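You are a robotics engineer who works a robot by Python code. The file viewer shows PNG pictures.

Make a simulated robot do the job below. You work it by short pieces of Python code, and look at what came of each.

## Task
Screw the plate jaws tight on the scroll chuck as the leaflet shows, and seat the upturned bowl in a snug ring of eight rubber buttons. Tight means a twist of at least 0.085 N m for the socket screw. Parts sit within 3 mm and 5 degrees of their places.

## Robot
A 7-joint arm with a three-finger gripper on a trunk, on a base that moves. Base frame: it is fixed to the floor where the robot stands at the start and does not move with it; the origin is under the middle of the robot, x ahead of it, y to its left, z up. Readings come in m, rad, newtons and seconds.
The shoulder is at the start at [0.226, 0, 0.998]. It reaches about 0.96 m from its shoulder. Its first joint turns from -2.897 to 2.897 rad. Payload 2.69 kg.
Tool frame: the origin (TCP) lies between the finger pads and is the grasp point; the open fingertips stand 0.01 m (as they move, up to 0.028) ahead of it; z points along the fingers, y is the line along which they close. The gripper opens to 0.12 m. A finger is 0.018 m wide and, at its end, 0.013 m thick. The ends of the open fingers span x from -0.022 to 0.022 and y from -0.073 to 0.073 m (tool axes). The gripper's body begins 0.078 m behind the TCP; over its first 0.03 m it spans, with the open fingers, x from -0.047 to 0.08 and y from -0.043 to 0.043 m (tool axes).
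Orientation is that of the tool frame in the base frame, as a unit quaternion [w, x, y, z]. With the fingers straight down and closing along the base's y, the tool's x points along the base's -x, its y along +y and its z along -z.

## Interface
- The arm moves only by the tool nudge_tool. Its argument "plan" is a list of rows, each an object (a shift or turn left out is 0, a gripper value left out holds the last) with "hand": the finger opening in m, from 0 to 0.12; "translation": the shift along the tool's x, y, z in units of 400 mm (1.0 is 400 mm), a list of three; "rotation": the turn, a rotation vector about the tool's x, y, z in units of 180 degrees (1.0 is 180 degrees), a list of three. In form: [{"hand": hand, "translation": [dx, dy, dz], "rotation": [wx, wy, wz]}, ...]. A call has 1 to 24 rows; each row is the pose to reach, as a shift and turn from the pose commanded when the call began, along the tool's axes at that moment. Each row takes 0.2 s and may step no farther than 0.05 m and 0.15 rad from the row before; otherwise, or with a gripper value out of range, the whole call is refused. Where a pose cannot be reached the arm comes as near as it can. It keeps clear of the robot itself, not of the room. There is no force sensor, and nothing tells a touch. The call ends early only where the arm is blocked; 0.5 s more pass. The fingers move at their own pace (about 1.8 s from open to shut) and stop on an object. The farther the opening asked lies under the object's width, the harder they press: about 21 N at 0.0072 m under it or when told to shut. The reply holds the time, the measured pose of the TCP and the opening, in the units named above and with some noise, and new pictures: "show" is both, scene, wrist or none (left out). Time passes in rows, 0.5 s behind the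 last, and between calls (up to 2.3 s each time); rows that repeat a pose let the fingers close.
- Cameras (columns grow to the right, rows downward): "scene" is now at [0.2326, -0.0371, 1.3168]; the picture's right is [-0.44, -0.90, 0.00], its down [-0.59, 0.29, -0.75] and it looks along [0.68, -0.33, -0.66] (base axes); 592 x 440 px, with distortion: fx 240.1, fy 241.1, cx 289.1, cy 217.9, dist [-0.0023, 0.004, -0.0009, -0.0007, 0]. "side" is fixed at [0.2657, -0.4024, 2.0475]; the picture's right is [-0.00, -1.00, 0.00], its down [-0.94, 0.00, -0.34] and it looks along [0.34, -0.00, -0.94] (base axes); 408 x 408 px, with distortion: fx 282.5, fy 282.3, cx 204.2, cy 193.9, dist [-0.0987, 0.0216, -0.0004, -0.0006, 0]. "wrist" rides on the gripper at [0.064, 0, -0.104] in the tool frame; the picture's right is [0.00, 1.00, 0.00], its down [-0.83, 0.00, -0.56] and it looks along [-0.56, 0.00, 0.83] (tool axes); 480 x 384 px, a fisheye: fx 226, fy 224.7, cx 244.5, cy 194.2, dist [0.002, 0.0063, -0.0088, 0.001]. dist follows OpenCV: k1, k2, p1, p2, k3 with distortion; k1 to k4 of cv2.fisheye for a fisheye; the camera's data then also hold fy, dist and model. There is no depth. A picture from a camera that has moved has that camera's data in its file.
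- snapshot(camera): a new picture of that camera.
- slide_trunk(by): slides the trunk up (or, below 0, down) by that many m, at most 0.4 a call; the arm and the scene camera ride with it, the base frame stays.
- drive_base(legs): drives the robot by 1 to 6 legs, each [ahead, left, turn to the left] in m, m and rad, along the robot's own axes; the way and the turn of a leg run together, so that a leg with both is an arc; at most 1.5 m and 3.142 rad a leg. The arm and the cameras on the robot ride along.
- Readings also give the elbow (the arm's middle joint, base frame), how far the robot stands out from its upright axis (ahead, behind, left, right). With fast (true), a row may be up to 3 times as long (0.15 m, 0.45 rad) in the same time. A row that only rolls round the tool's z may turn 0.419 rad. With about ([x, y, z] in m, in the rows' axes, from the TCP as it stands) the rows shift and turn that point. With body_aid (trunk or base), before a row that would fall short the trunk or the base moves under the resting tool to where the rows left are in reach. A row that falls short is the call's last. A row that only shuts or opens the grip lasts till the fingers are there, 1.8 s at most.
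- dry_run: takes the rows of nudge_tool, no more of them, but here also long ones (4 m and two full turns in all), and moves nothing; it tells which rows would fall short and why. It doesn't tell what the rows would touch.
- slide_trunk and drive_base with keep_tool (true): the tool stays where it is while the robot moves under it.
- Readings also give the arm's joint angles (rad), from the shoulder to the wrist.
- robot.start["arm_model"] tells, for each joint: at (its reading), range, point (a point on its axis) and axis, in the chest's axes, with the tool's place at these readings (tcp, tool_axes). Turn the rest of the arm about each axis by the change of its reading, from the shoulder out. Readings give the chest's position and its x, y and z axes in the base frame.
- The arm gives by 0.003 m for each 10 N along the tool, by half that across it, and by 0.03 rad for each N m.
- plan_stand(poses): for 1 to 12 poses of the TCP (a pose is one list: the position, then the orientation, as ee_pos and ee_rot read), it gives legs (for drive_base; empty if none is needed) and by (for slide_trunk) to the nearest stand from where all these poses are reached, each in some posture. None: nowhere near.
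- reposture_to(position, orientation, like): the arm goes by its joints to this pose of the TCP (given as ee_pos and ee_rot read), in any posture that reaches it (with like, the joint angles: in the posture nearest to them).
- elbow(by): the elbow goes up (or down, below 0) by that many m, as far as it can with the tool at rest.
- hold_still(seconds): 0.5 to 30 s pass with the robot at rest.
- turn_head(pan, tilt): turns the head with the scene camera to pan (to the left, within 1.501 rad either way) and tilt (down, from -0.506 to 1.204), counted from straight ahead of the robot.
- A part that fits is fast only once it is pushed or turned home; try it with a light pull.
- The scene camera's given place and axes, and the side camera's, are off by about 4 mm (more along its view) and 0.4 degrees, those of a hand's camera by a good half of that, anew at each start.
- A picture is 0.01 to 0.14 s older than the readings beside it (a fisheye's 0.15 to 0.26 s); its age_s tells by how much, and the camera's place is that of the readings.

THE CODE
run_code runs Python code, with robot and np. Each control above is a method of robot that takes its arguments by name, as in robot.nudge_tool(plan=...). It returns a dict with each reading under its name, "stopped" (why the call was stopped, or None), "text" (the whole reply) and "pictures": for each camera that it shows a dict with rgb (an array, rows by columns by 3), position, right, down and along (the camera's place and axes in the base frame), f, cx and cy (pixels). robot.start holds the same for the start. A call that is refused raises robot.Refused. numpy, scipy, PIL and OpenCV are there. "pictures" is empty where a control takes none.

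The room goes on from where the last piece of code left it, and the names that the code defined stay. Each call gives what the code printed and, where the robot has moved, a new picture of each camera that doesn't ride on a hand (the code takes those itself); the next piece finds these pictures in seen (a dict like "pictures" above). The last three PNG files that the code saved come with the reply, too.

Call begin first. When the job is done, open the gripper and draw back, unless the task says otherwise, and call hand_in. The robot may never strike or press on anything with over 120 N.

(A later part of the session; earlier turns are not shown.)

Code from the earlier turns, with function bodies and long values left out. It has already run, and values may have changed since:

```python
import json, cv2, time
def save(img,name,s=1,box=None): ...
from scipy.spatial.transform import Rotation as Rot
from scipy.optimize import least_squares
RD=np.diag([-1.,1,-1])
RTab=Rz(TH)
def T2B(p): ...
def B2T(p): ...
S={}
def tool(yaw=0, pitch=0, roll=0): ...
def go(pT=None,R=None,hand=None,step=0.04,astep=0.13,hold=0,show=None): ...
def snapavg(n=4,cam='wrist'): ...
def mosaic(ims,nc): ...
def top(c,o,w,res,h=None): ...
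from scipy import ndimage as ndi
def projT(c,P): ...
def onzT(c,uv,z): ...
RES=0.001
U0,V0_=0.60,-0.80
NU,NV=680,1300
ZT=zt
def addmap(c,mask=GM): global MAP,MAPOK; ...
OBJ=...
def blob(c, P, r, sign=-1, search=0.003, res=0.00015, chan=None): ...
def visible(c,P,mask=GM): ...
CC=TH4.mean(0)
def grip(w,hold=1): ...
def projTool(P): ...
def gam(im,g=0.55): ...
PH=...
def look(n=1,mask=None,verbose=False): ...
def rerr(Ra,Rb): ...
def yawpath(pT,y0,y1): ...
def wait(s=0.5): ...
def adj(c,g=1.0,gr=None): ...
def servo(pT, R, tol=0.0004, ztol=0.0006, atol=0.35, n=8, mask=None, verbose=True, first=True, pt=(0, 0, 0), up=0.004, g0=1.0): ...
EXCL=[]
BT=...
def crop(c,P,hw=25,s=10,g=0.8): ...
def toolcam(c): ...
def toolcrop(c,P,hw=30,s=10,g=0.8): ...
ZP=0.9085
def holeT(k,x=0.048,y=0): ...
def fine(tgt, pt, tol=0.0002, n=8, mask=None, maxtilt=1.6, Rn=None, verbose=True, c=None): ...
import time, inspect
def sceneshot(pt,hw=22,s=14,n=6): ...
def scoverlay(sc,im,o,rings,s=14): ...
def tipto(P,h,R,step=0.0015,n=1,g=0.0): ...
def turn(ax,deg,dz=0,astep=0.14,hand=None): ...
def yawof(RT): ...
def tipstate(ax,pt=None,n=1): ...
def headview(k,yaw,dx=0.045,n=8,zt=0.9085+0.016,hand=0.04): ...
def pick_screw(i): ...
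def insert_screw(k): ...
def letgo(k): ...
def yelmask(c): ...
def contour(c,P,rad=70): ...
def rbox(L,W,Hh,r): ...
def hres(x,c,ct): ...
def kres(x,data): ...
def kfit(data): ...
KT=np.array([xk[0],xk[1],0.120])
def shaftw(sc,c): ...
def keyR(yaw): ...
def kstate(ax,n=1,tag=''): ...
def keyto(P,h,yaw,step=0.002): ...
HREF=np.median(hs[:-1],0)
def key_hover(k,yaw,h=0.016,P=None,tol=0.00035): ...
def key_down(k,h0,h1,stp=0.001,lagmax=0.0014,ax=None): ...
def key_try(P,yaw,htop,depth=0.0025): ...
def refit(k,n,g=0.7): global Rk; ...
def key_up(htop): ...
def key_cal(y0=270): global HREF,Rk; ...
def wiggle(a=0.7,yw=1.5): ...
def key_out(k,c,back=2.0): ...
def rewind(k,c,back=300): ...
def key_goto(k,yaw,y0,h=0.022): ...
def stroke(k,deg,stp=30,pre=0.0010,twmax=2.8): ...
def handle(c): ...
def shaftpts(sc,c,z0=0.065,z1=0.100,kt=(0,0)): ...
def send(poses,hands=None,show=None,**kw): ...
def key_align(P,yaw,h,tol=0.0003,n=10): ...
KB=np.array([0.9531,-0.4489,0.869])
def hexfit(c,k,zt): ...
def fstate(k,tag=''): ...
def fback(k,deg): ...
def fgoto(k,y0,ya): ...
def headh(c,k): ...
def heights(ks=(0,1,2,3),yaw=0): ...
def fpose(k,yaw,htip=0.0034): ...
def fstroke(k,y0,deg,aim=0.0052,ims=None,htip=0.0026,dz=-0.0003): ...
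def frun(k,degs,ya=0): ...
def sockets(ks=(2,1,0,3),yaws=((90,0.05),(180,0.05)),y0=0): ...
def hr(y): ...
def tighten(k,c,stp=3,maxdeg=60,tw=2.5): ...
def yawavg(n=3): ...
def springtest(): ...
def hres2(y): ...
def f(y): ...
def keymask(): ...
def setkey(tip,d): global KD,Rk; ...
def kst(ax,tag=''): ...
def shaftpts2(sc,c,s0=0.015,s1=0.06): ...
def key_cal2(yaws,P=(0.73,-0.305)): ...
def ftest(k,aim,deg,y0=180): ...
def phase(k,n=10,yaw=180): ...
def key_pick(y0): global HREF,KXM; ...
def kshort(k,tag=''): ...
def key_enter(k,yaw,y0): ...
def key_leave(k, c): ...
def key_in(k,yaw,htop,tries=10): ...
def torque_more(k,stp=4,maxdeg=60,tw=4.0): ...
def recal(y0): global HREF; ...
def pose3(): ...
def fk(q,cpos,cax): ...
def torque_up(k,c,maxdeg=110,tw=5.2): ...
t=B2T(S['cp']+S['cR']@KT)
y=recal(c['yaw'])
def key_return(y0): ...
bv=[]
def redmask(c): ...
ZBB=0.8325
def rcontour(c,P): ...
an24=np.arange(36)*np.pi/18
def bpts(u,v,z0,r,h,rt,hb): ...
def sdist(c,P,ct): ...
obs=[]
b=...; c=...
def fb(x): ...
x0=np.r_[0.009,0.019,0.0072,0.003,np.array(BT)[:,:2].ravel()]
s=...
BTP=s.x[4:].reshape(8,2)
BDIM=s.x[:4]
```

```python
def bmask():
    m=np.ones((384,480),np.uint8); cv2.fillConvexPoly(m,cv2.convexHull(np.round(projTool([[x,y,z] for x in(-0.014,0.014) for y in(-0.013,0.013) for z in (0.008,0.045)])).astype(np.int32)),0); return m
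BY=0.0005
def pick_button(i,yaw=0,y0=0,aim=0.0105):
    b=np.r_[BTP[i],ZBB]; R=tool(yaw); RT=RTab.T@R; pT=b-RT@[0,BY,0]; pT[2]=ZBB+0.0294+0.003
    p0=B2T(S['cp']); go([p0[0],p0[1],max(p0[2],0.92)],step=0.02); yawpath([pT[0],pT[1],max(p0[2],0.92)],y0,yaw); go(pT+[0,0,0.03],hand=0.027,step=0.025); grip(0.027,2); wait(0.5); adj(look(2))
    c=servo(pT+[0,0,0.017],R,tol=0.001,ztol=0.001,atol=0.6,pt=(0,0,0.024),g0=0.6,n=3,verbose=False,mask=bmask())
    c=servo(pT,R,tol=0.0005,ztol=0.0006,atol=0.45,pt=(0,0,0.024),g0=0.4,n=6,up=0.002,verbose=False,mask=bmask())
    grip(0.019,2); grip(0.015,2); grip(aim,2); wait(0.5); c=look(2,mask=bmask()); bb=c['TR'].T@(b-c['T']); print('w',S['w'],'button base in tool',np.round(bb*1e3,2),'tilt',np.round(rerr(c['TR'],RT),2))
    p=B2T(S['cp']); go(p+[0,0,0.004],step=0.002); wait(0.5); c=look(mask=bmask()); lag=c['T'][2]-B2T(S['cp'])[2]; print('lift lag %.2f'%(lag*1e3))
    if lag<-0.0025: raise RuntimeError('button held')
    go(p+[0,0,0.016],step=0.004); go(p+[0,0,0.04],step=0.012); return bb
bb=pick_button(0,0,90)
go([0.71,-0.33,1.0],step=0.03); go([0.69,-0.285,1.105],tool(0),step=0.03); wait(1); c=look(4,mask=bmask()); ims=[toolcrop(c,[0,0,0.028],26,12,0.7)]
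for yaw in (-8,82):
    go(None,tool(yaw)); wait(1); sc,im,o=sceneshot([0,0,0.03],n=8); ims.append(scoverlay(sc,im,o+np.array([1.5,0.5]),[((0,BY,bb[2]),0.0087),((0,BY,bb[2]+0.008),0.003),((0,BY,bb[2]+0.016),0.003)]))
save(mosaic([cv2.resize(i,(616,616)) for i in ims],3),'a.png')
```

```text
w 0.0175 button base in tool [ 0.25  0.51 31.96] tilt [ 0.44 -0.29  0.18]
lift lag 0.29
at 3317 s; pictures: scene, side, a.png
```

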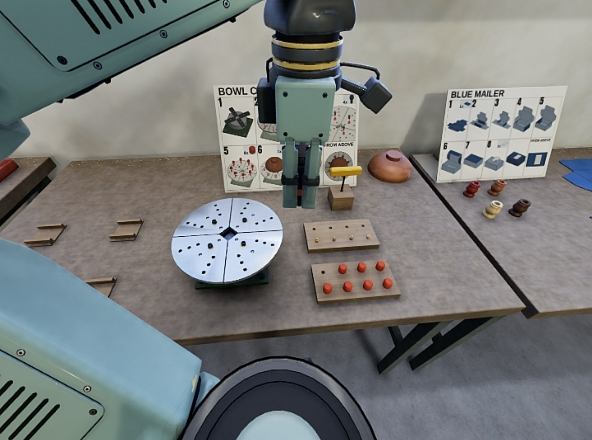

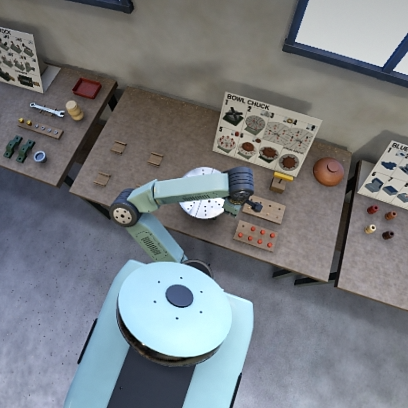

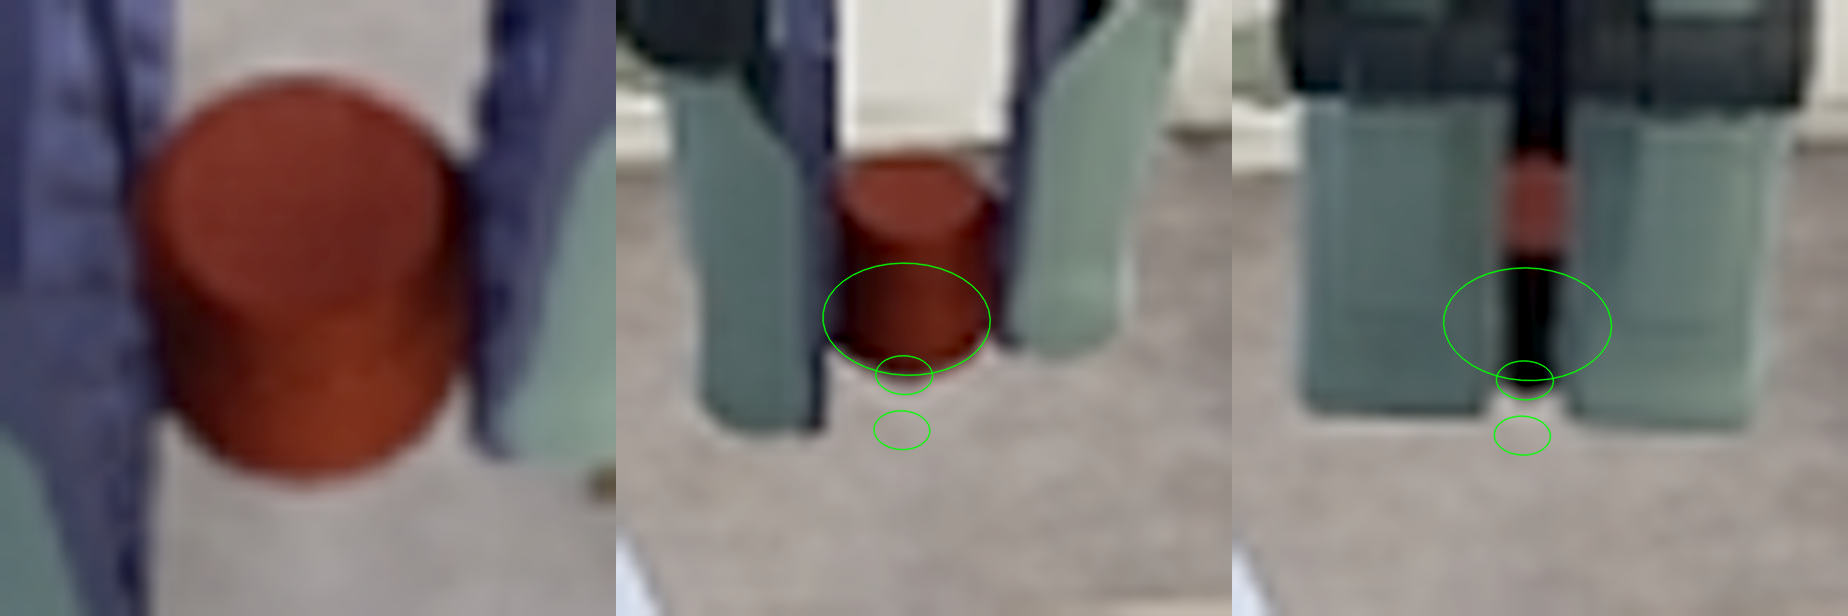

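```python
def heldbutton(c,zb):
    ct=toolcam(c); m=redmask(c)
    ctr=rcontour(ct,RD@np.array([0,0,zb-0.012])); ctr=ctr[np.abs(ctr[:,0]-projT(ct,RD@np.array([0,0.0005,zb-0.008]))[0])<10]
    f=lambda y:sdist(ct,bpts(-y[0],y[1],-zb,*BDIM),ctr)
    s=least_squares(f,[0,0.0005],x_scale=1e-3,loss='soft_l1',f_scale=0.3,jac=lambda y:np.stack([(f(y+d)-f(y-d))/2e-4 for d in np.eye(2)*1e-4],1)); return s.x,np.median(np.abs(s.fun))
print(heldbutton(c,bb[2]))
def bto(P,h,R,BB,step=0.0015):
    RT=RTab.T@R; t=np.array([P[0],P[1],ZP+h]); go(t-RT@BB,R,step=step); wait(0.5); c=look(1,mask=bmask()); e=c['T']+c['TR']@BB-t; c['e']=e
    print('h %.1f'%(h*1e3),'true-cmd',np.round(e*1e3,2),'rot',np.round(rerr(c['TR'],RT),2),'w',S['w']); return c
def hover_button(k,sg,BB,yaw=0,y0=0):
    R=tool(yaw); RT=RTab.T@R; Hm=holeT(k,0.0776,sg*0.0321)
    p0=B2T(S['cp']); z=max(ZP+0.032+0.035,p0[2]); go([p0[0],p0[1],z],step=0.02); pv=Hm-RT@[0.03,0,0]; yawpath([pv[0],pv[1],ZP+0.032+0.035],y0,yaw); go([pv[0],pv[1],ZP+0.032+0.028],step=0.02); wait(0.7)
    c=look(3,mask=bmask()); adj(c,0.8); Pb,s_=blob(c,Hm,0.0036); print('hole blob - model',np.round((Pb-Hm)[:2]*1e3,2),round(s_))
    Hh=0.5*(Hm+Pb) if np.linalg.norm(Pb-Hm)<0.001 else Hm
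    go(Hh+[0,0,0.028]-RT@BB,step=0.015); go(Hh+[0,0,0.014]-RT@BB,step=0.008)
    c=servo(Hh+[0,0,0.0105]-RT@BB,R,tol=0.0004,ztol=0.0007,atol=0.45,mask=bmask(),pt=BB,g0=0.6,n=7,up=0,verbose=False); print('hover err',np.round((c['T']+c['TR']@BB-Hh)*1e3,2)); return Hh
go(None,tool(0)); BB=np.array([0,BY,bb[2]]); R=tool(0)
Hh=hover_button(3,-1,BB)
ims=[]
for h in (0.008,0.0065,0.005,0.0035,0.002,0.001,0,-0.001,-0.002):
    c=bto(Hh,h,R,BB); ims.append(toolcrop(c,[0,0,0.028],24,5,0.7))
    if c['e'][2]>0.0018: break
save(mosaic(ims,5),'a.png')
```

```text
(array([-0.0003,  0.0008]), np.float64(0.31966004631523626))
hole blob - model [-0.21 -0.1 ] 90
hover err [-0.08  0.22 10.1 ]
h 8.0 true-cmd [-0.14 -0.34  0.63] rot [-0.15 -0.17 -0.07] w 0.0175
h 6.5 true-cmd [ 0.9  -0.49  0.81] rot [-0.12 -0.14 -0.06] w 0.0175
h 5.0 true-cmd [0.29 0.28 1.1 ] rot [-0.18 -0.1  -0.06] w 0.0175
h 3.5 true-cmd [0.2  0.2  0.71] rot [-0.18 -0.12 -0.06] w 0.0175
h 2.0 true-cmd [0.19 0.2  1.21] rot [-0.15 -0.13 -0.05] w 0.0175
h 1.0 true-cmd [0.17 0.15 0.8 ] rot [-0.13 -0.13 -0.07] w 0.0175
h 0.0 true-cmd [0.16 0.17 0.81] rot [-0.15 -0.13 -0.06] w 0.0175
h -1.0 true-cmd [0.12 0.14 0.92] rot [-0.12 -0.15 -0.07] w 0.0175
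h -2.0 true-cmd [0.13 0.15 1.87] rot [-0.06 -0.22 -0.06] w 0.0175
at 3336 s; pictures: scene, side, a.png
```

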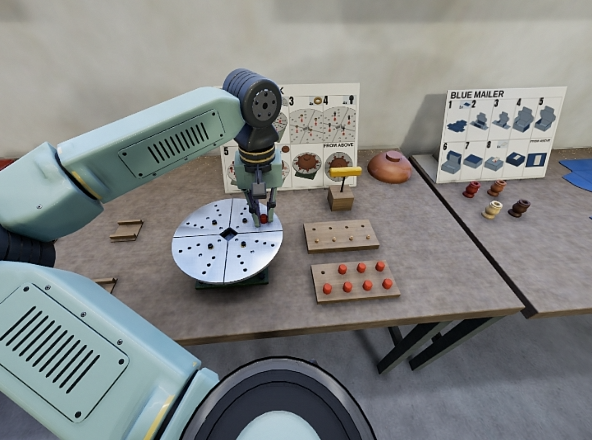

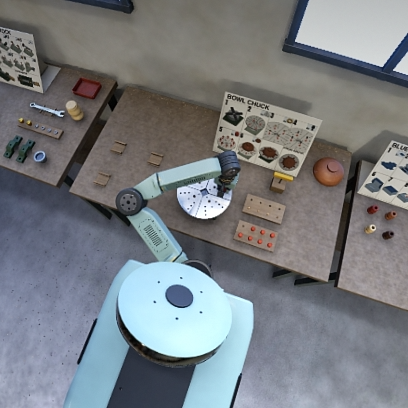

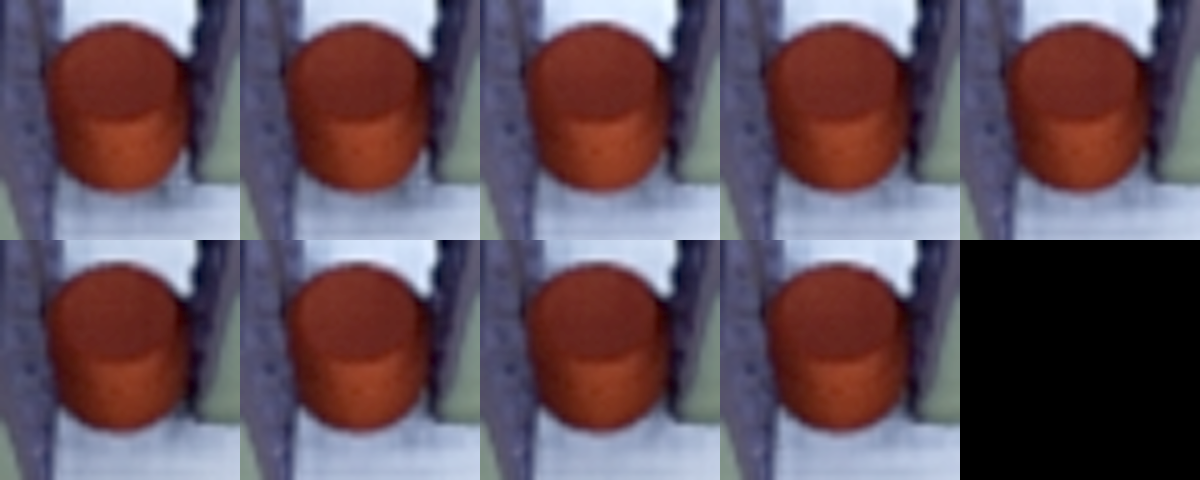

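```python
for h in (-0.003,-0.0045,-0.002,-0.0008,0.0002,0.001,0.0018):
    c=bto(Hh,h,R,BB)
```

```text
h -3.0 true-cmd [0.13 0.16 2.84] rot [-0.04 -0.25 -0.06] w 0.0175
h -4.5 true-cmd [0.13 0.11 4.3 ] rot [ 0.12 -0.02 -0.06] w 0.0175
h -2.0 true-cmd [0.09 0.13 1.83] rot [ 0.07  0.12 -0.08] w 0.0175
h -0.8 true-cmd [0.03 0.1  0.71] rot [ 0.03  0.2  -0.08] w 0.0175
h 0.2 true-cmd [0.09 0.14 0.74] rot [ 0.02  0.19 -0.06] w 0.0175
h 1.0 true-cmd [ 0.07  0.1  -0.1 ] rot [ 0.03  0.18 -0.06] w 0.0175
h 1.8 true-cmd [0.08 0.14 0.16] rot [ 0.02  0.19 -0.05] w 0.0175
at 3343 s; pictures: scene, side
```

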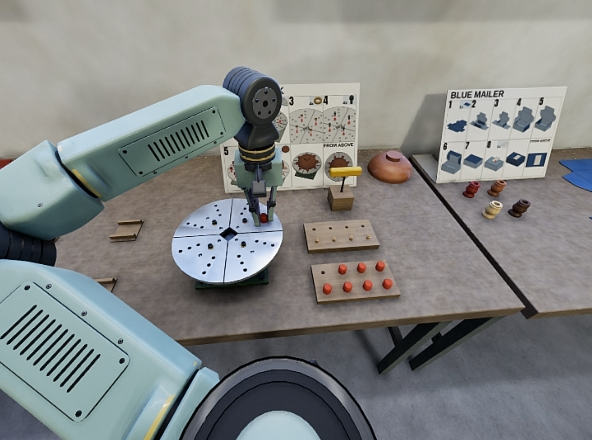

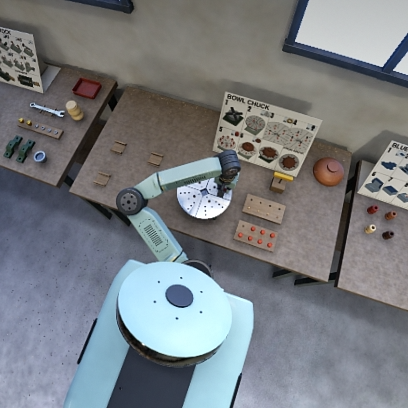

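```python
for h in (0.003,0.004,0.002,0,-0.002): c=bto(Hh,h,R,BB)
turn(Hh,-35,astep=0.08); R2=tool(-35)
for h in (-0.002,0,0.001,0.002,0.003): c=bto(Hh,h,R2,BB)
```

```text
h 3.0 true-cmd [ 0.1   0.13 -0.03] rot [ 0.03  0.21 -0.05] w 0.0175
h 4.0 true-cmd [0.1  0.14 0.01] rot [ 0.02  0.21 -0.05] w 0.0175
h 2.0 true-cmd [ 0.06 -0.28  0.51] rot [ 0.03  0.19 -0.07] w 0.0175
h 0.0 true-cmd [ 0.09 -0.3   0.45] rot [ 0.03  0.2  -0.07] w 0.0175
h -2.0 true-cmd [ 0.12 -0.31  1.85] rot [ 0.05  0.09 -0.03] w 0.0175
h -2.0 true-cmd [-0.34  0.34  2.  ] rot [ 0.19 -0.15 -0.04] w 0.0175
h 0.0 true-cmd [0.12 0.12 0.02] rot [ 0.17  0.07 -0.04] w 0.0175
h 1.0 true-cmd [0.11 0.06 0.02] rot [ 0.16  0.   -0.01] w 0.0175
h 2.0 true-cmd [0.06 0.12 0.42] rot [ 0.17 -0.03 -0.02] w 0.0175
h 3.0 true-cmd [-0.07 -0.48  0.68] rot [ 0.28 -0.   -0.01] w 0.0175
at 3355 s; pictures: scene, side
```

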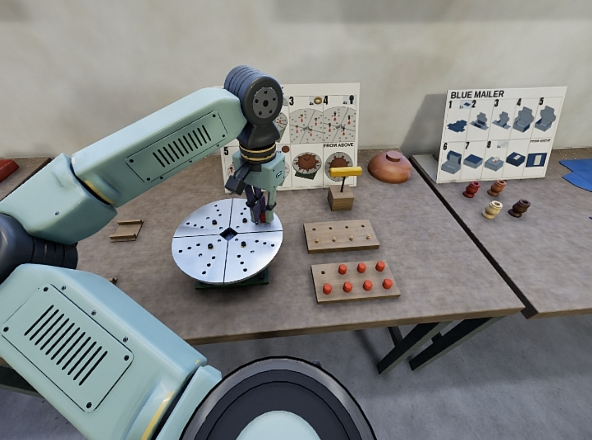

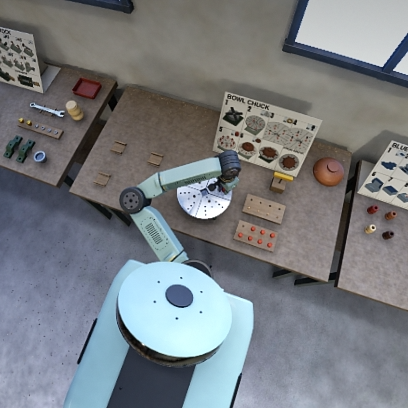

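```python
BPL={}
def release_button(k,sg,Hh):
    grip(0.0215,2); grip(0.027,2); go(B2T(S['cp'])+[0,0,0.008],step=0.003); go(B2T(S['cp'])+[0,0,0.02],step=0.01); wait(0.5)
    EXCL.append((Hh.copy(),0.012,0.019)); BPL[(k,sg)]=Hh.copy(); c=look(2); ct=rcontour(c,Hh+[0,0,0.012])
    f=lambda y:sdist(c,bpts(y[0],y[1],ZP,*BDIM),ct)
    s=least_squares(f,Hh[:2],x_scale=1e-3,loss='soft_l1',f_scale=0.3,jac=lambda y:np.stack([(f(y+d)-f(y-d))/2e-4 for d in np.eye(2)*1e-4],1))
    print('placed',k,sg,'offset',np.round((s.x-Hh[:2])*1e3,2),'fit %.2f'%np.median(np.abs(s.fun))); return crop(c,Hh+[0,0,0.008],24,5,0.8)[0]
for h in (0.001,-0.0015,-0.0005): c=bto(Hh,h,R2,BB)
ims=[release_button(3,-1,Hh)]
def place_button(i,k,sg,y0=0):
    bb=pick_button(i,0,y0); BB=np.array([0,BY,bb[2]]); R=tool(0); Hh=hover_button(k,sg,BB)
    for att in range(3):
        for h in (0.007,0.004,0.001,-0.001,-0.003):
            c=bto(Hh,h,R,BB,step=0.002)
            if c['e'][2]>0.0024: break
        if h+c['e'][2]<0.0006: break
        go(Hh+[0,0,0.0105]-RTab.T@R@BB,step=0.003); c=servo(Hh+[0,0,0.0105]-RTab.T@R@BB,R,tol=0.0003,ztol=0.0007,atol=0.45,mask=bmask(),pt=BB,g0=0.6,n=7,up=0,verbose=False)
    else: raise RuntimeError('button does not go in')
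    go(B2T(S['cp'])+[0,0,max(c['e'][2]-0.0007,0)]); return release_button(k,sg,Hh)
ims.append(place_button(1,0,1,-35))
ims.append(place_button(2,0,-1))
ims.append(place_button(3,3,1))
save(mosaic(ims,4),'a.png')
```

```text
h 1.0 true-cmd [0.19 0.02 1.1 ] rot [ 0.17  0.14 -0.04] w 0.0175
h -1.5 true-cmd [ 0.11 -0.    1.56] rot [ 0.15 -0.1   0.  ] w 0.0175
h -0.5 true-cmd [ 0.11 -0.    0.59] rot [ 0.15 -0.04 -0.01] w 0.0175
placed 3 -1 offset [0.61 0.12] fit 0.58
w 0.0174 button base in tool [ 0.27  0.69 32.84] tilt [-0.12  0.22  0.02]
lift lag -0.40
hole blob - model [-0.27 -0.11] 92
hover err [-0.13  0.18 10.26]
h 7.0 true-cmd [-0.08  0.45 -0.5 ] rot [ 0.33 -0.32  0.45] w 0.0174
h 4.0 true-cmd [0.17 0.35 2.39] rot [ 0.16 -0.24  0.41] w 0.0174
off by [-0.0006 -0.      0.0063] None 
Traceback (most recent call last):
  File "code197", line 14, in place_button
    c=bto(Hh,h,R,BB,step=0.002)
  File "code194", line 8, in bto
    RT=RTab.T@R; t=np.array([P[0],P[1],ZP+h]); go(t-RT@BB,R,step=step); wait(0.5); c=look(1,mask=bmask()); e=c['T']+c['TR']@BB-t; c['e']=e
                                               ~~^^^^^^^^^^^^^^^^^^^^^
  File "code5", line 37, in go
    r=send(ch,[hand]*len(ch),show if not ps else None)
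  File "code150", line 9, in send
    raise RuntimeError('move fell short')
RuntimeError: move fell short
at 3390 s; pictures: scene, side
```

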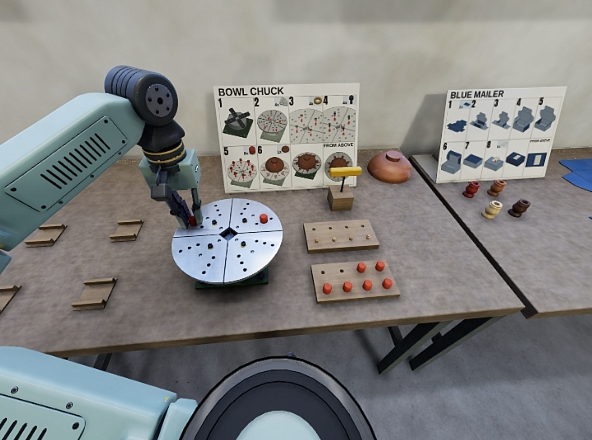

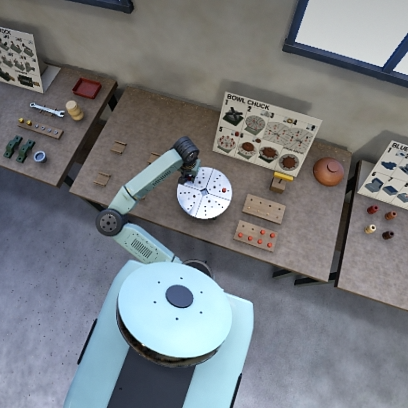

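```python
send([(S['cp']+[0,0,0.005],S['cR'])]); go(B2T(S['cp'])+[0,0,0.006],step=0.003); wait(0.5); c=look(4,mask=bmask()); 
zb=0.0328; xy,fit=heldbutton(c,zb); print(xy*1e3,fit)
def insert_button(Hh,BB,R):
    RT=RTab.T@R
    offs=[(0,0),(0,0),(-0.4,0),(0,-0.4),(0.4,0),(0,0.4),(-0.5,-0.5),(0.5,-0.5),(-0.5,0.5),(0.5,0.5)]
    for o_ in offs:
        P=Hh+np.r_[o_,0]*1e-3
        c=servo(P+[0,0,0.0085]-RT@BB,R,tol=0.0004,ztol=0.0007,atol=0.5,mask=bmask(),pt=BB,g0=0.5,n=6,up=0,verbose=False)
        c=fine(P,BB,tol=0.00025,n=4,mask=bmask(),maxtilt=0.7,Rn=R,verbose=False,c=c); adj(c,1.0)
        h0=c['P'][2]-ZP; go(B2T(S['cp'])+[0,0,0.0043-h0],step=0.004); wait(0.5); c=look(mask=bmask()); t=c['T']+c['TR']@BB; h=t[2]-ZP
        print(' try',o_,'at',np.round((t-Hh)[:2]*1e3,2),'h %.2f'%(h*1e3))
        if h<0.0056: break
        go(B2T(S['cp'])+[0,0,0.0045],step=0.003)
    else: raise RuntimeError('button does not go in')
    for i in range(4):
        go(B2T(S['cp'])-[0,0,0.0022 if i<2 else 0.0015],step=0.002); wait(0.5); c=look(mask=bmask()); t=c['T']+c['TR']@BB; lag=t[2]-B2T(S['cp']+S['cR']@BB)[2]
        if t[2]-ZP<0.0006 and lag>0.001 or lag>0.003: break
    print(' seated at',np.round((t-Hh)[:2]*1e3,2),'h %.2f lag %.2f'%((t[2]-ZP)*1e3,lag*1e3))
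    if t[2]-ZP>0.0008: raise RuntimeError('not seated')
    go(B2T(S['cp'])+[0,0,max(lag-0.0006,0)])
Hh=holeT(0,0.0776,0.0321)+[-0.00013,-0.00005,0]; BB=np.r_[xy,zb]
insert_button(Hh,BB,tool(0)); ims=[release_button(0,1,Hh)]; save(ims[0],'a.png')
```

```text
[0.0555 0.5015] 0.7464622417424662
 try (0, 0) at [0.02 0.07] h 4.23
 seated at [ 0.05 -0.02] h 0.18 lag 1.78
placed 0 1 offset [0.18 0.2 ] fit 0.53
at 3402 s; pictures: scene, side, a.png
```

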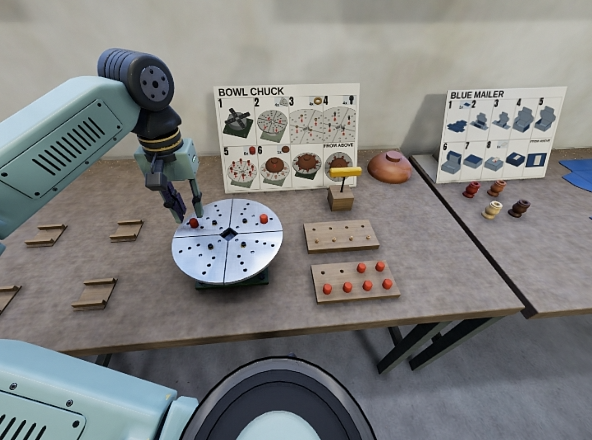

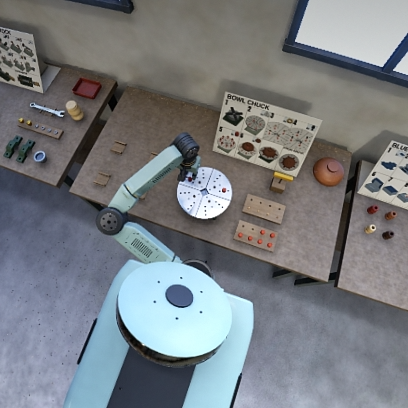

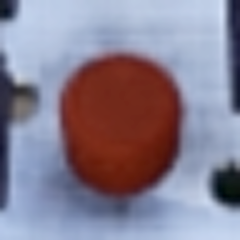

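```python
def hover_button(k,sg,BB,yaw=0,y0=0):
    R=tool(yaw); RT=RTab.T@R; Hm=holeT(k,0.0776,sg*0.0321)
    p0=B2T(S['cp']); z=max(ZP+0.032+0.035,p0[2]); go([p0[0],p0[1],z],step=0.02); pv=Hm-RT@[0.03,0,0]; yawpath([pv[0],pv[1],ZP+0.032+0.035],y0,yaw); go([pv[0],pv[1],ZP+0.032+0.029],step=0.02); wait(0.7)
    c=look(3,mask=bmask()); adj(c,0.8); Pb,s_=blob(c,Hm,0.0036); print('hole blob - model',np.round((Pb-Hm)[:2]*1e3,2),round(s_))
    Hh=0.5*(Hm+Pb) if np.linalg.norm(Pb-Hm)<0.001 else Hm
    go(Hh+[0,0,0.029]-RT@BB,step=0.015); go(Hh+[0,0,0.014]-RT@BB,step=0.008); wait(0.5); adj(look(mask=bmask()),0.6); return Hh
def place_button(i,k,sg,y0=0):
    bb=pick_button(i,0,y0); BB=np.array([-0.0001,0.0006,bb[2]]); Hh=hover_button(k,sg,BB); insert_button(Hh,BB,tool(0)); return release_button(k,sg,Hh)
ims=[place_button(2,0,-1),place_button(3,3,1),place_button(4,1,-1)]
save(mosaic(ims,3),'a.png')
```

```text
w 0.0173 button base in tool [-0.16  0.36 32.23] tilt [ 0.06 -0.06  0.05]
lift lag -0.51
hole blob - model [-0.25 -0.23] 84
 try (0, 0) at [-0.42 -0.12] h 4.73
 seated at [-0.33 -0.02] h 0.36 lag 1.96
placed 0 -1 offset [0.27 0.02] fit 0.57
w 0.0172 button base in tool [ 0.37  0.28 32.45] tilt [0.24 0.02 0.06]
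lift lag -0.50
hole blob - model [-0.25  0.  ] 77
 try (0, 0) at [ 0.06 -0.34] h 4.03
 seated at [ 0.   -0.34] h 0.29 lag 1.89
placed 3 1 offset [ 0.27 -0.36] fit 0.61
w 0.0172 button base in tool [-0.17  0.68 32.29] tilt [ 0.38 -0.25  0.15]
lift lag -0.50
hole blob - model [-0.03  0.16] 92
 try (0, 0) at [0.05 0.56] h 6.31
 try (0, 0) at [ 0.53 -0.24] h 6.41
 try (-0.4, 0) at [ 0.05 -0.12] h 4.28
 seated at [-0.05  0.17] h -0.03 lag 1.57
placed 1 -1 offset [0.25 0.31] fit 0.43
at 3516 s; pictures: scene, side, a.png
```

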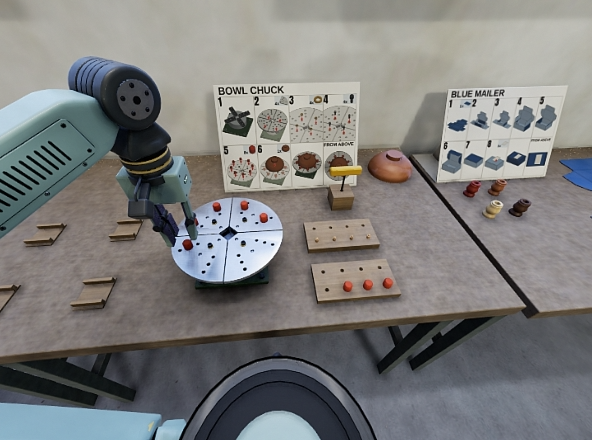

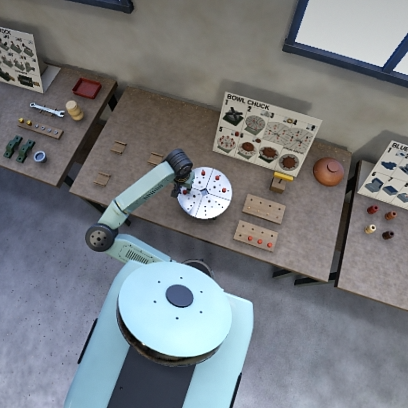

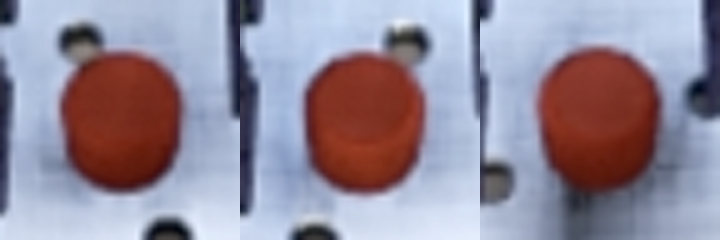

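```python
im=place_button(5,1,1); save(im,'b5.png')
```

```text
w 0.0174 button base in tool [-0.11  0.08 31.88] tilt [-0.09  0.21 -0.24]
lift lag -0.33
hole blob - model [-0.22  0.01] 91
 try (0, 0) at [-0.37  0.17] h 4.22
 seated at [-0.29 -0.29] h 0.32 lag 1.92
placed 1 1 offset [ 0.11 -0.61] fit 0.21
at 3555 s; pictures: scene, side, b5.png
```

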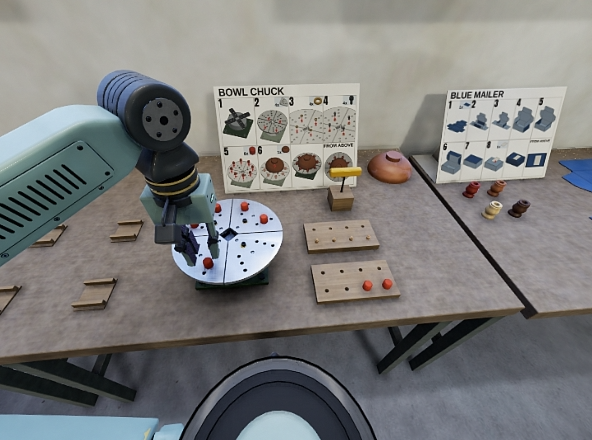

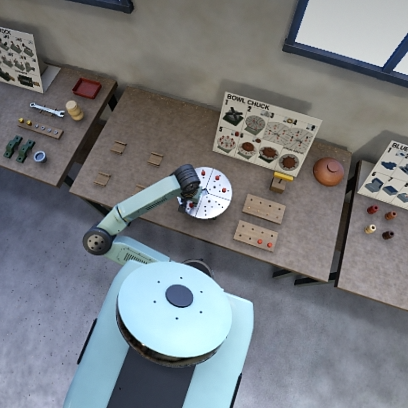

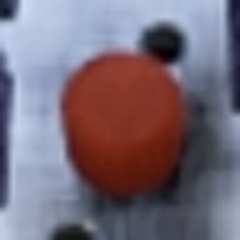

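```python
im=place_button(6,2,-1); save(im,'b6.png')
```

```text
w 0.0172 button base in tool [-0.23  0.55 32.9 ] tilt [0.44 0.06 0.08]
lift lag -0.08
hole blob - model [-0.11  0.06] 90
 try (0, 0) at [-0.09 -0.07] h 5.15
 seated at [0.07 0.18] h 0.32 lag 1.92
placed 2 -1 offset [0.61 0.22] fit 0.42
at 3593 s; pictures: scene, side, b6.png
```

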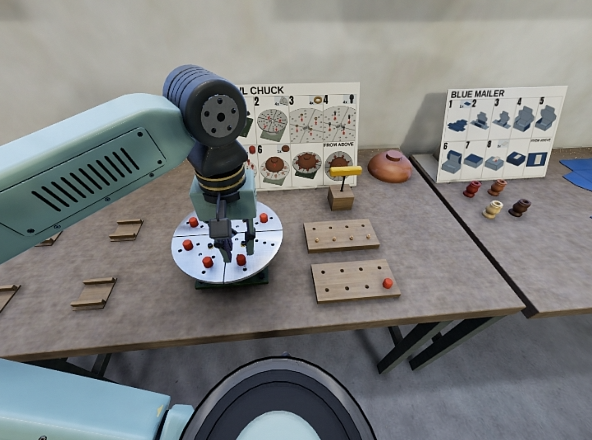

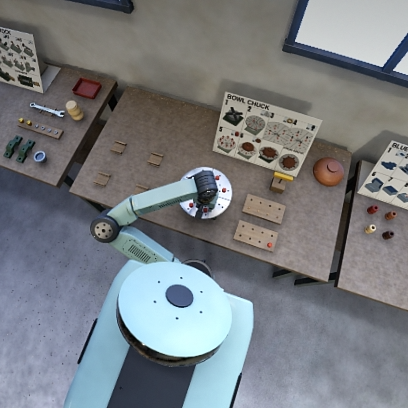

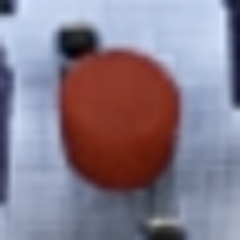

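```python
im=place_button(7,2,1); save(im,'b7.png')
```

```text
w 0.0175 button base in tool [-0.12 -0.17 32.54] tilt [-0.08  0.01 -0.46]
lift lag -0.13
hole blob - model [-0.22 -0.06] 87
 try (0, 0) at [-0.19  0.05] h 4.25
 seated at [ 0.01 -0.09] h -0.02 lag 1.58
placed 2 1 offset [ 0.64 -0.14] fit 0.46
at 3640 s; pictures: scene, side, b7.png
```

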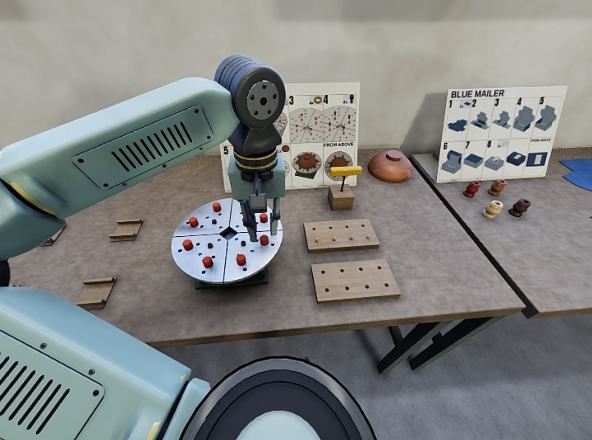

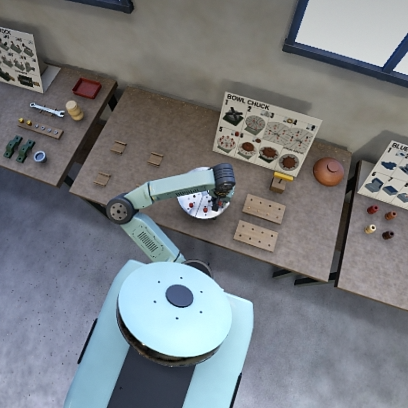

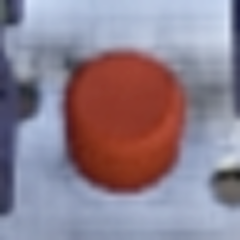

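```python
p0=B2T(S['cp']); go([p0[0],p0[1],1.03],step=0.02); go([CC[0]-0.01,CC[1],1.05],step=0.03); wait(0.7)
c=look(4,verbose=True); cring=c
im=top(c,np.r_[CC[:2],ZP+0.016],0.27,0.0003); save(gam(im,0.8),'ring.png')
save(gam(c['rgb'][::-1,::-1],0.8),'w.png',2)
def qof(R):
    q=Rot.from_matrix(R).as_quat(); return [q[3],q[0],q[1],q[2]]
poses=[list(T2B(p))+qof(tool(0)) for p in ([1.13,-0.669,0.88],[1.13,-0.669,1.02],[0.784,-0.149,0.97],[0.784,-0.149,1.05])]
r=robot.plan_stand(poses=[[float(x) for x in p] for p in poses]); print(r['text'])
print(U0,V0_,NU,NV,RES)
save(np.where(MAPOK&~OBJ,np.clip(MAP*(255/np.nanmax(MAP)) if MAP.ndim==2 else MAP.mean(2),0,255),0).astype(np.uint8)[::-1,::-1],'map.png',1)
```

```text
loc n 185 570 mad 0.059 d [-0.2006  0.0807  0.2193] [-0.0201  0.018  -0.0305] sig [0.0597 0.0525 0.0313]
legs: [[0.225, -0.225, 0.0]]
by: 0.0
0.6 -0.8 680 1300 0.001
at 3643 s; pictures: scene, side, ring.png, w.png, map.png
```

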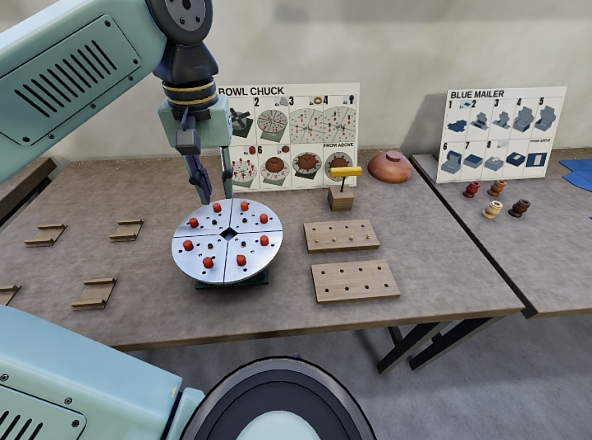

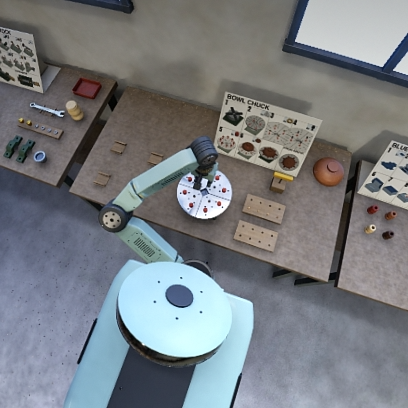

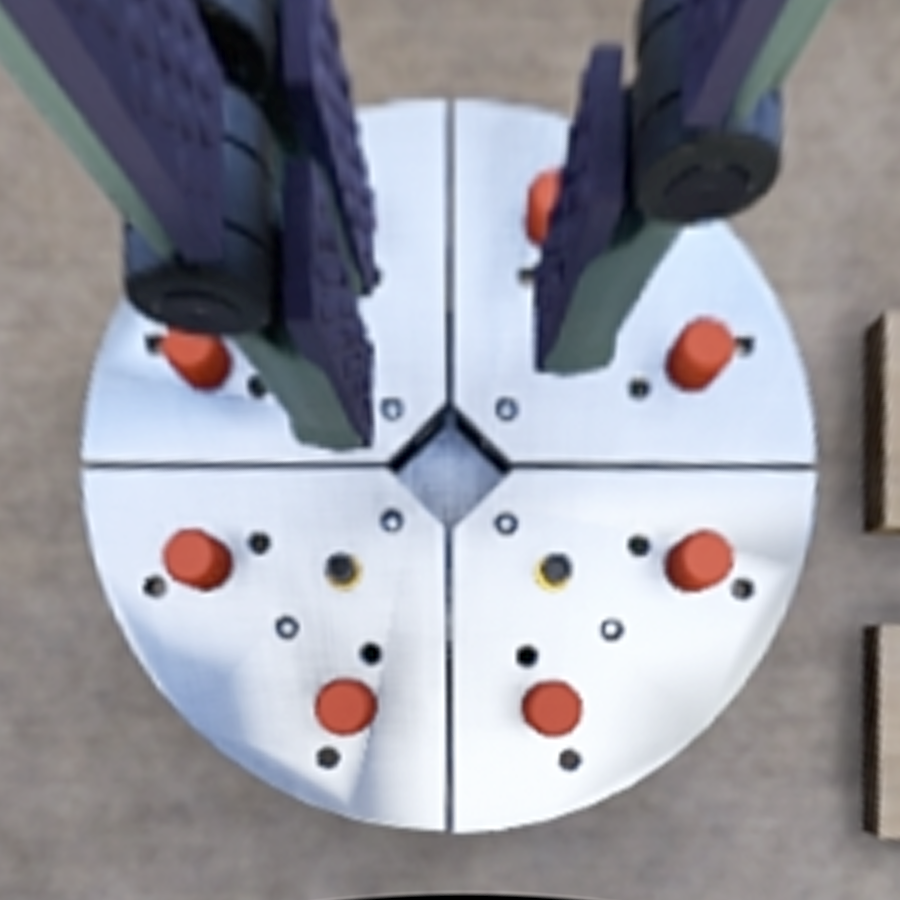

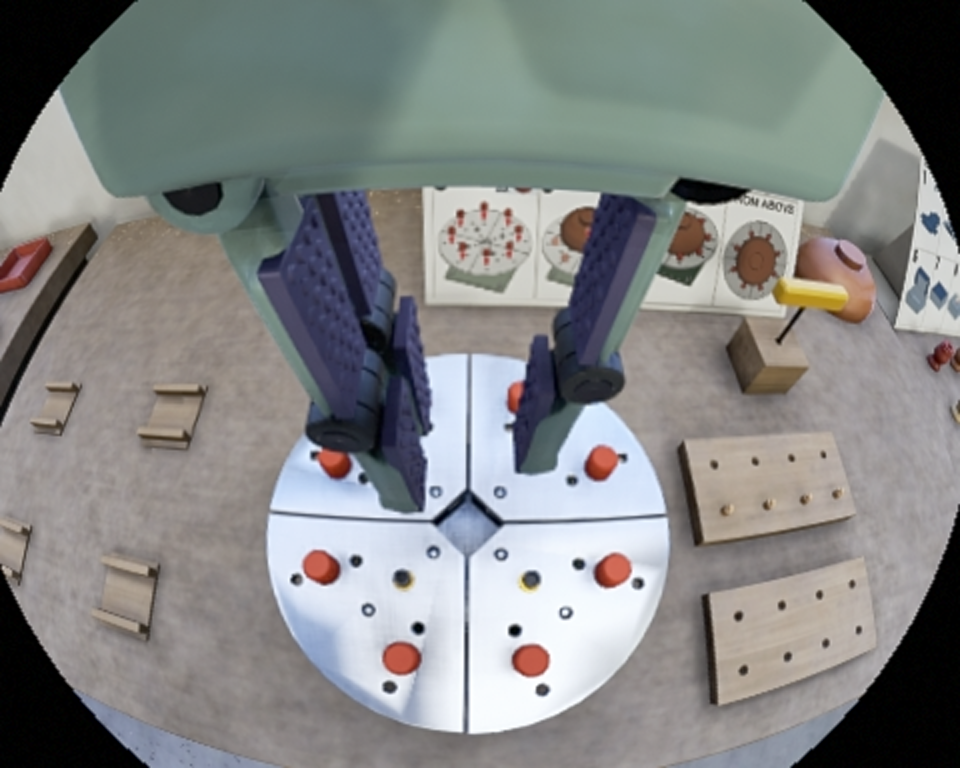

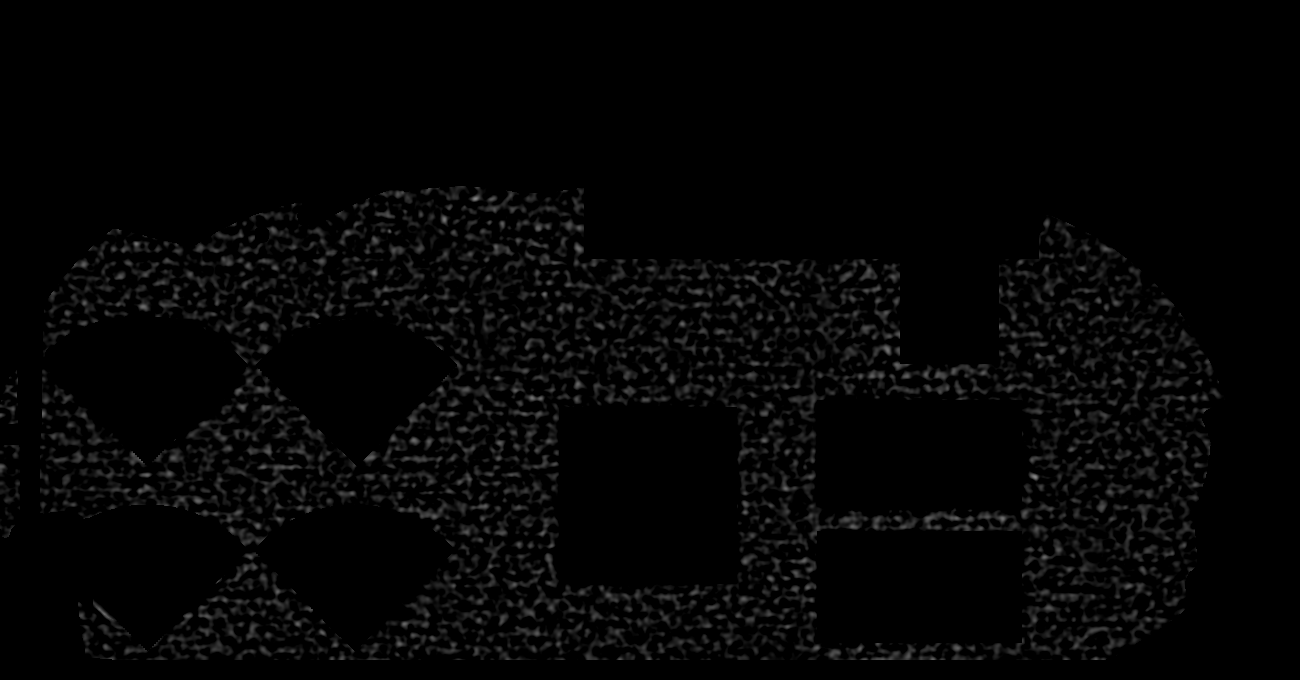

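```python
am=robot.start['arm_model']; print(am)
print(robot.start['text'][:1500])
sd=snapavg(4,'side'); save(gam(sd['rgb'],0.8),'side.png',3,box=(30,90,408,408))
```

```text
{'at': [0.31678, 2.119, 0.8683, 1.78949, 0.80338, 2.00975, 0.64979], 'range': [[-2.86234, 2.86234], [-1.15192, 2.16421], [-2.56563, 2.56563], [0.03491, 2.56563], [-2.86234, 2.86234], [-2.00713, 2.00713], [-3.00197, 3.00197]], 'point': [[0.1, 0.0, 0.1], [0.1, 0.0, 0.0], [0.1876, -0.0287, 0.0563], [0.3723, -0.1176, 0.2071], [0.3129, -0.1946, 0.2782], [0.1366, -0.3287, 0.3823], [0.1365, -0.3287, 0.3123]], 'axis': [[0.0, 0.0, -1.0], [-0.3115, -0.9502, 0.0], [0.811, -0.2658, 0.5212], [0.1767, -0.7379, -0.6513], [-0.7205, -0.5479, 0.4252], [0.6053, -0.796, 0.0001], [-0.0001, -0.0002, -1.0]], 'slides': [False, False, False, False, False, False, False], 'tcp': [0.1365, -0.3288, 0.1469], 'tool_axes': [[-1.0, -0.0003, 0.0001], [-0.0003, 1.0, -0.0002], [-0.0001, -0.0002, -1.0]]}
t: 0.0
ee_pos: [0.2632, -0.3286, 1.1452]
ee_rot: [0.0, 0.0, 1.0, 0.0]
gripper_width: 0.1201
joint angles: [0.316, 2.119, 0.867, 1.789, 0.803, 2.009, 0.649]
elbow: [0.4968, -0.1181, 1.2031]
trunk travel left (down, up): [-0.575, 0.038]
robot x, y, heading: [0.0008, 0.0022, -0.003]
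stands out: [0.571, 0.306, 0.306, 0.41]
chest position: [0.1264, -0.0003, 0.9985]
chest axes: [[1.0, 0.0, 0.0], [0.0, 1.0, 0.0], [0.0, 0.0, 1.0]]
head pan, tilt: [-0.45, 0.719]
at 3643 s; pictures: side.png
```

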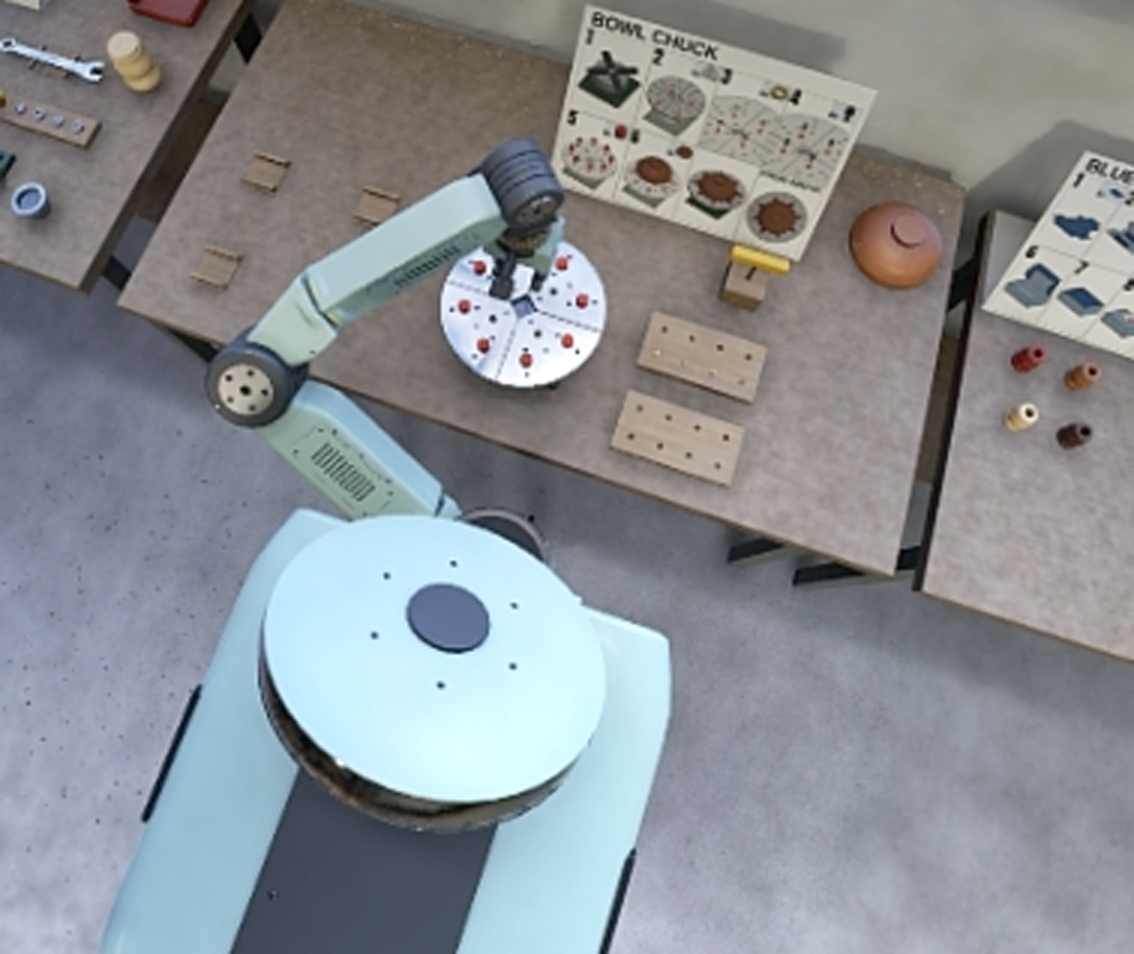

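```python
for px in [(730,555),(797,580)]:
    uv=np.array(px)/3+[30,90]; print('foot',onzT(sd,uv,0.0),onzT(sd,uv,0.04))
for px in [(893,574),(918,590),(965,188),(983,305),(990,212),(797,265),(555,190)]:
    uv=np.array(px)/3+[30,90]; print(px,onzT(sd,uv,ZT))
sc=snapavg(4,'scene')
for px in [(380,372),(410,368),(525,310),(437,183),(412,155)]:
    print(px,onzT(sc,np.array(px,float),0.0),onzT(sc,np.array(px,float),ZT))
save(gam(sc['rgb'],0.7),'sc.png',3,box=(250,70,592,440))
print(S.get('bias'))
r=S['r']; print(B2T([*r['robot x, y, heading'][:2],0]),B2T(r['chest position']))
```

```text
foot [ 0.6752 -0.7076  0.    ] [ 0.6695 -0.6995  0.04  ]
foot [ 0.67   -0.8742  0.    ] [ 0.6644 -0.8628  0.04  ]
(893, 574) [ 0.6072 -0.7718  0.8188]
(918, 590) [ 0.5967 -0.8116  0.8188]
(965, 188) [ 1.2636 -0.7714  0.8188]
(983, 305) [ 1.0619 -0.8317  0.8188]
(990, 212) [ 1.2332 -0.8194  0.8188]
(797, 265) [ 1.0275 -0.5286  0.8188]
(555, 190) [ 1.0251 -0.1221  0.8188]
(380, 372) [ 0.6621 -0.6961  0.    ] [ 0.5177 -0.415   0.8188]
(410, 368) [ 0.6654 -0.8433  0.    ] [ 0.5189 -0.47    0.8188]
(525, 310) [ 0.8781 -1.5987  0.    ] [ 0.5983 -0.7521  0.8188]
(437, 183) [ 2.0134 -1.7036  0.    ] [ 1.0224 -0.7913  0.8188]
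(412, 155) [ 2.4794 -1.6883  0.    ] [ 1.1964 -0.7856  0.8188]
None
[ 0.1941 -0.2463  0.    ] [ 0.3195 -0.2405  0.9955]
at 3643 s; pictures: sc.png
```

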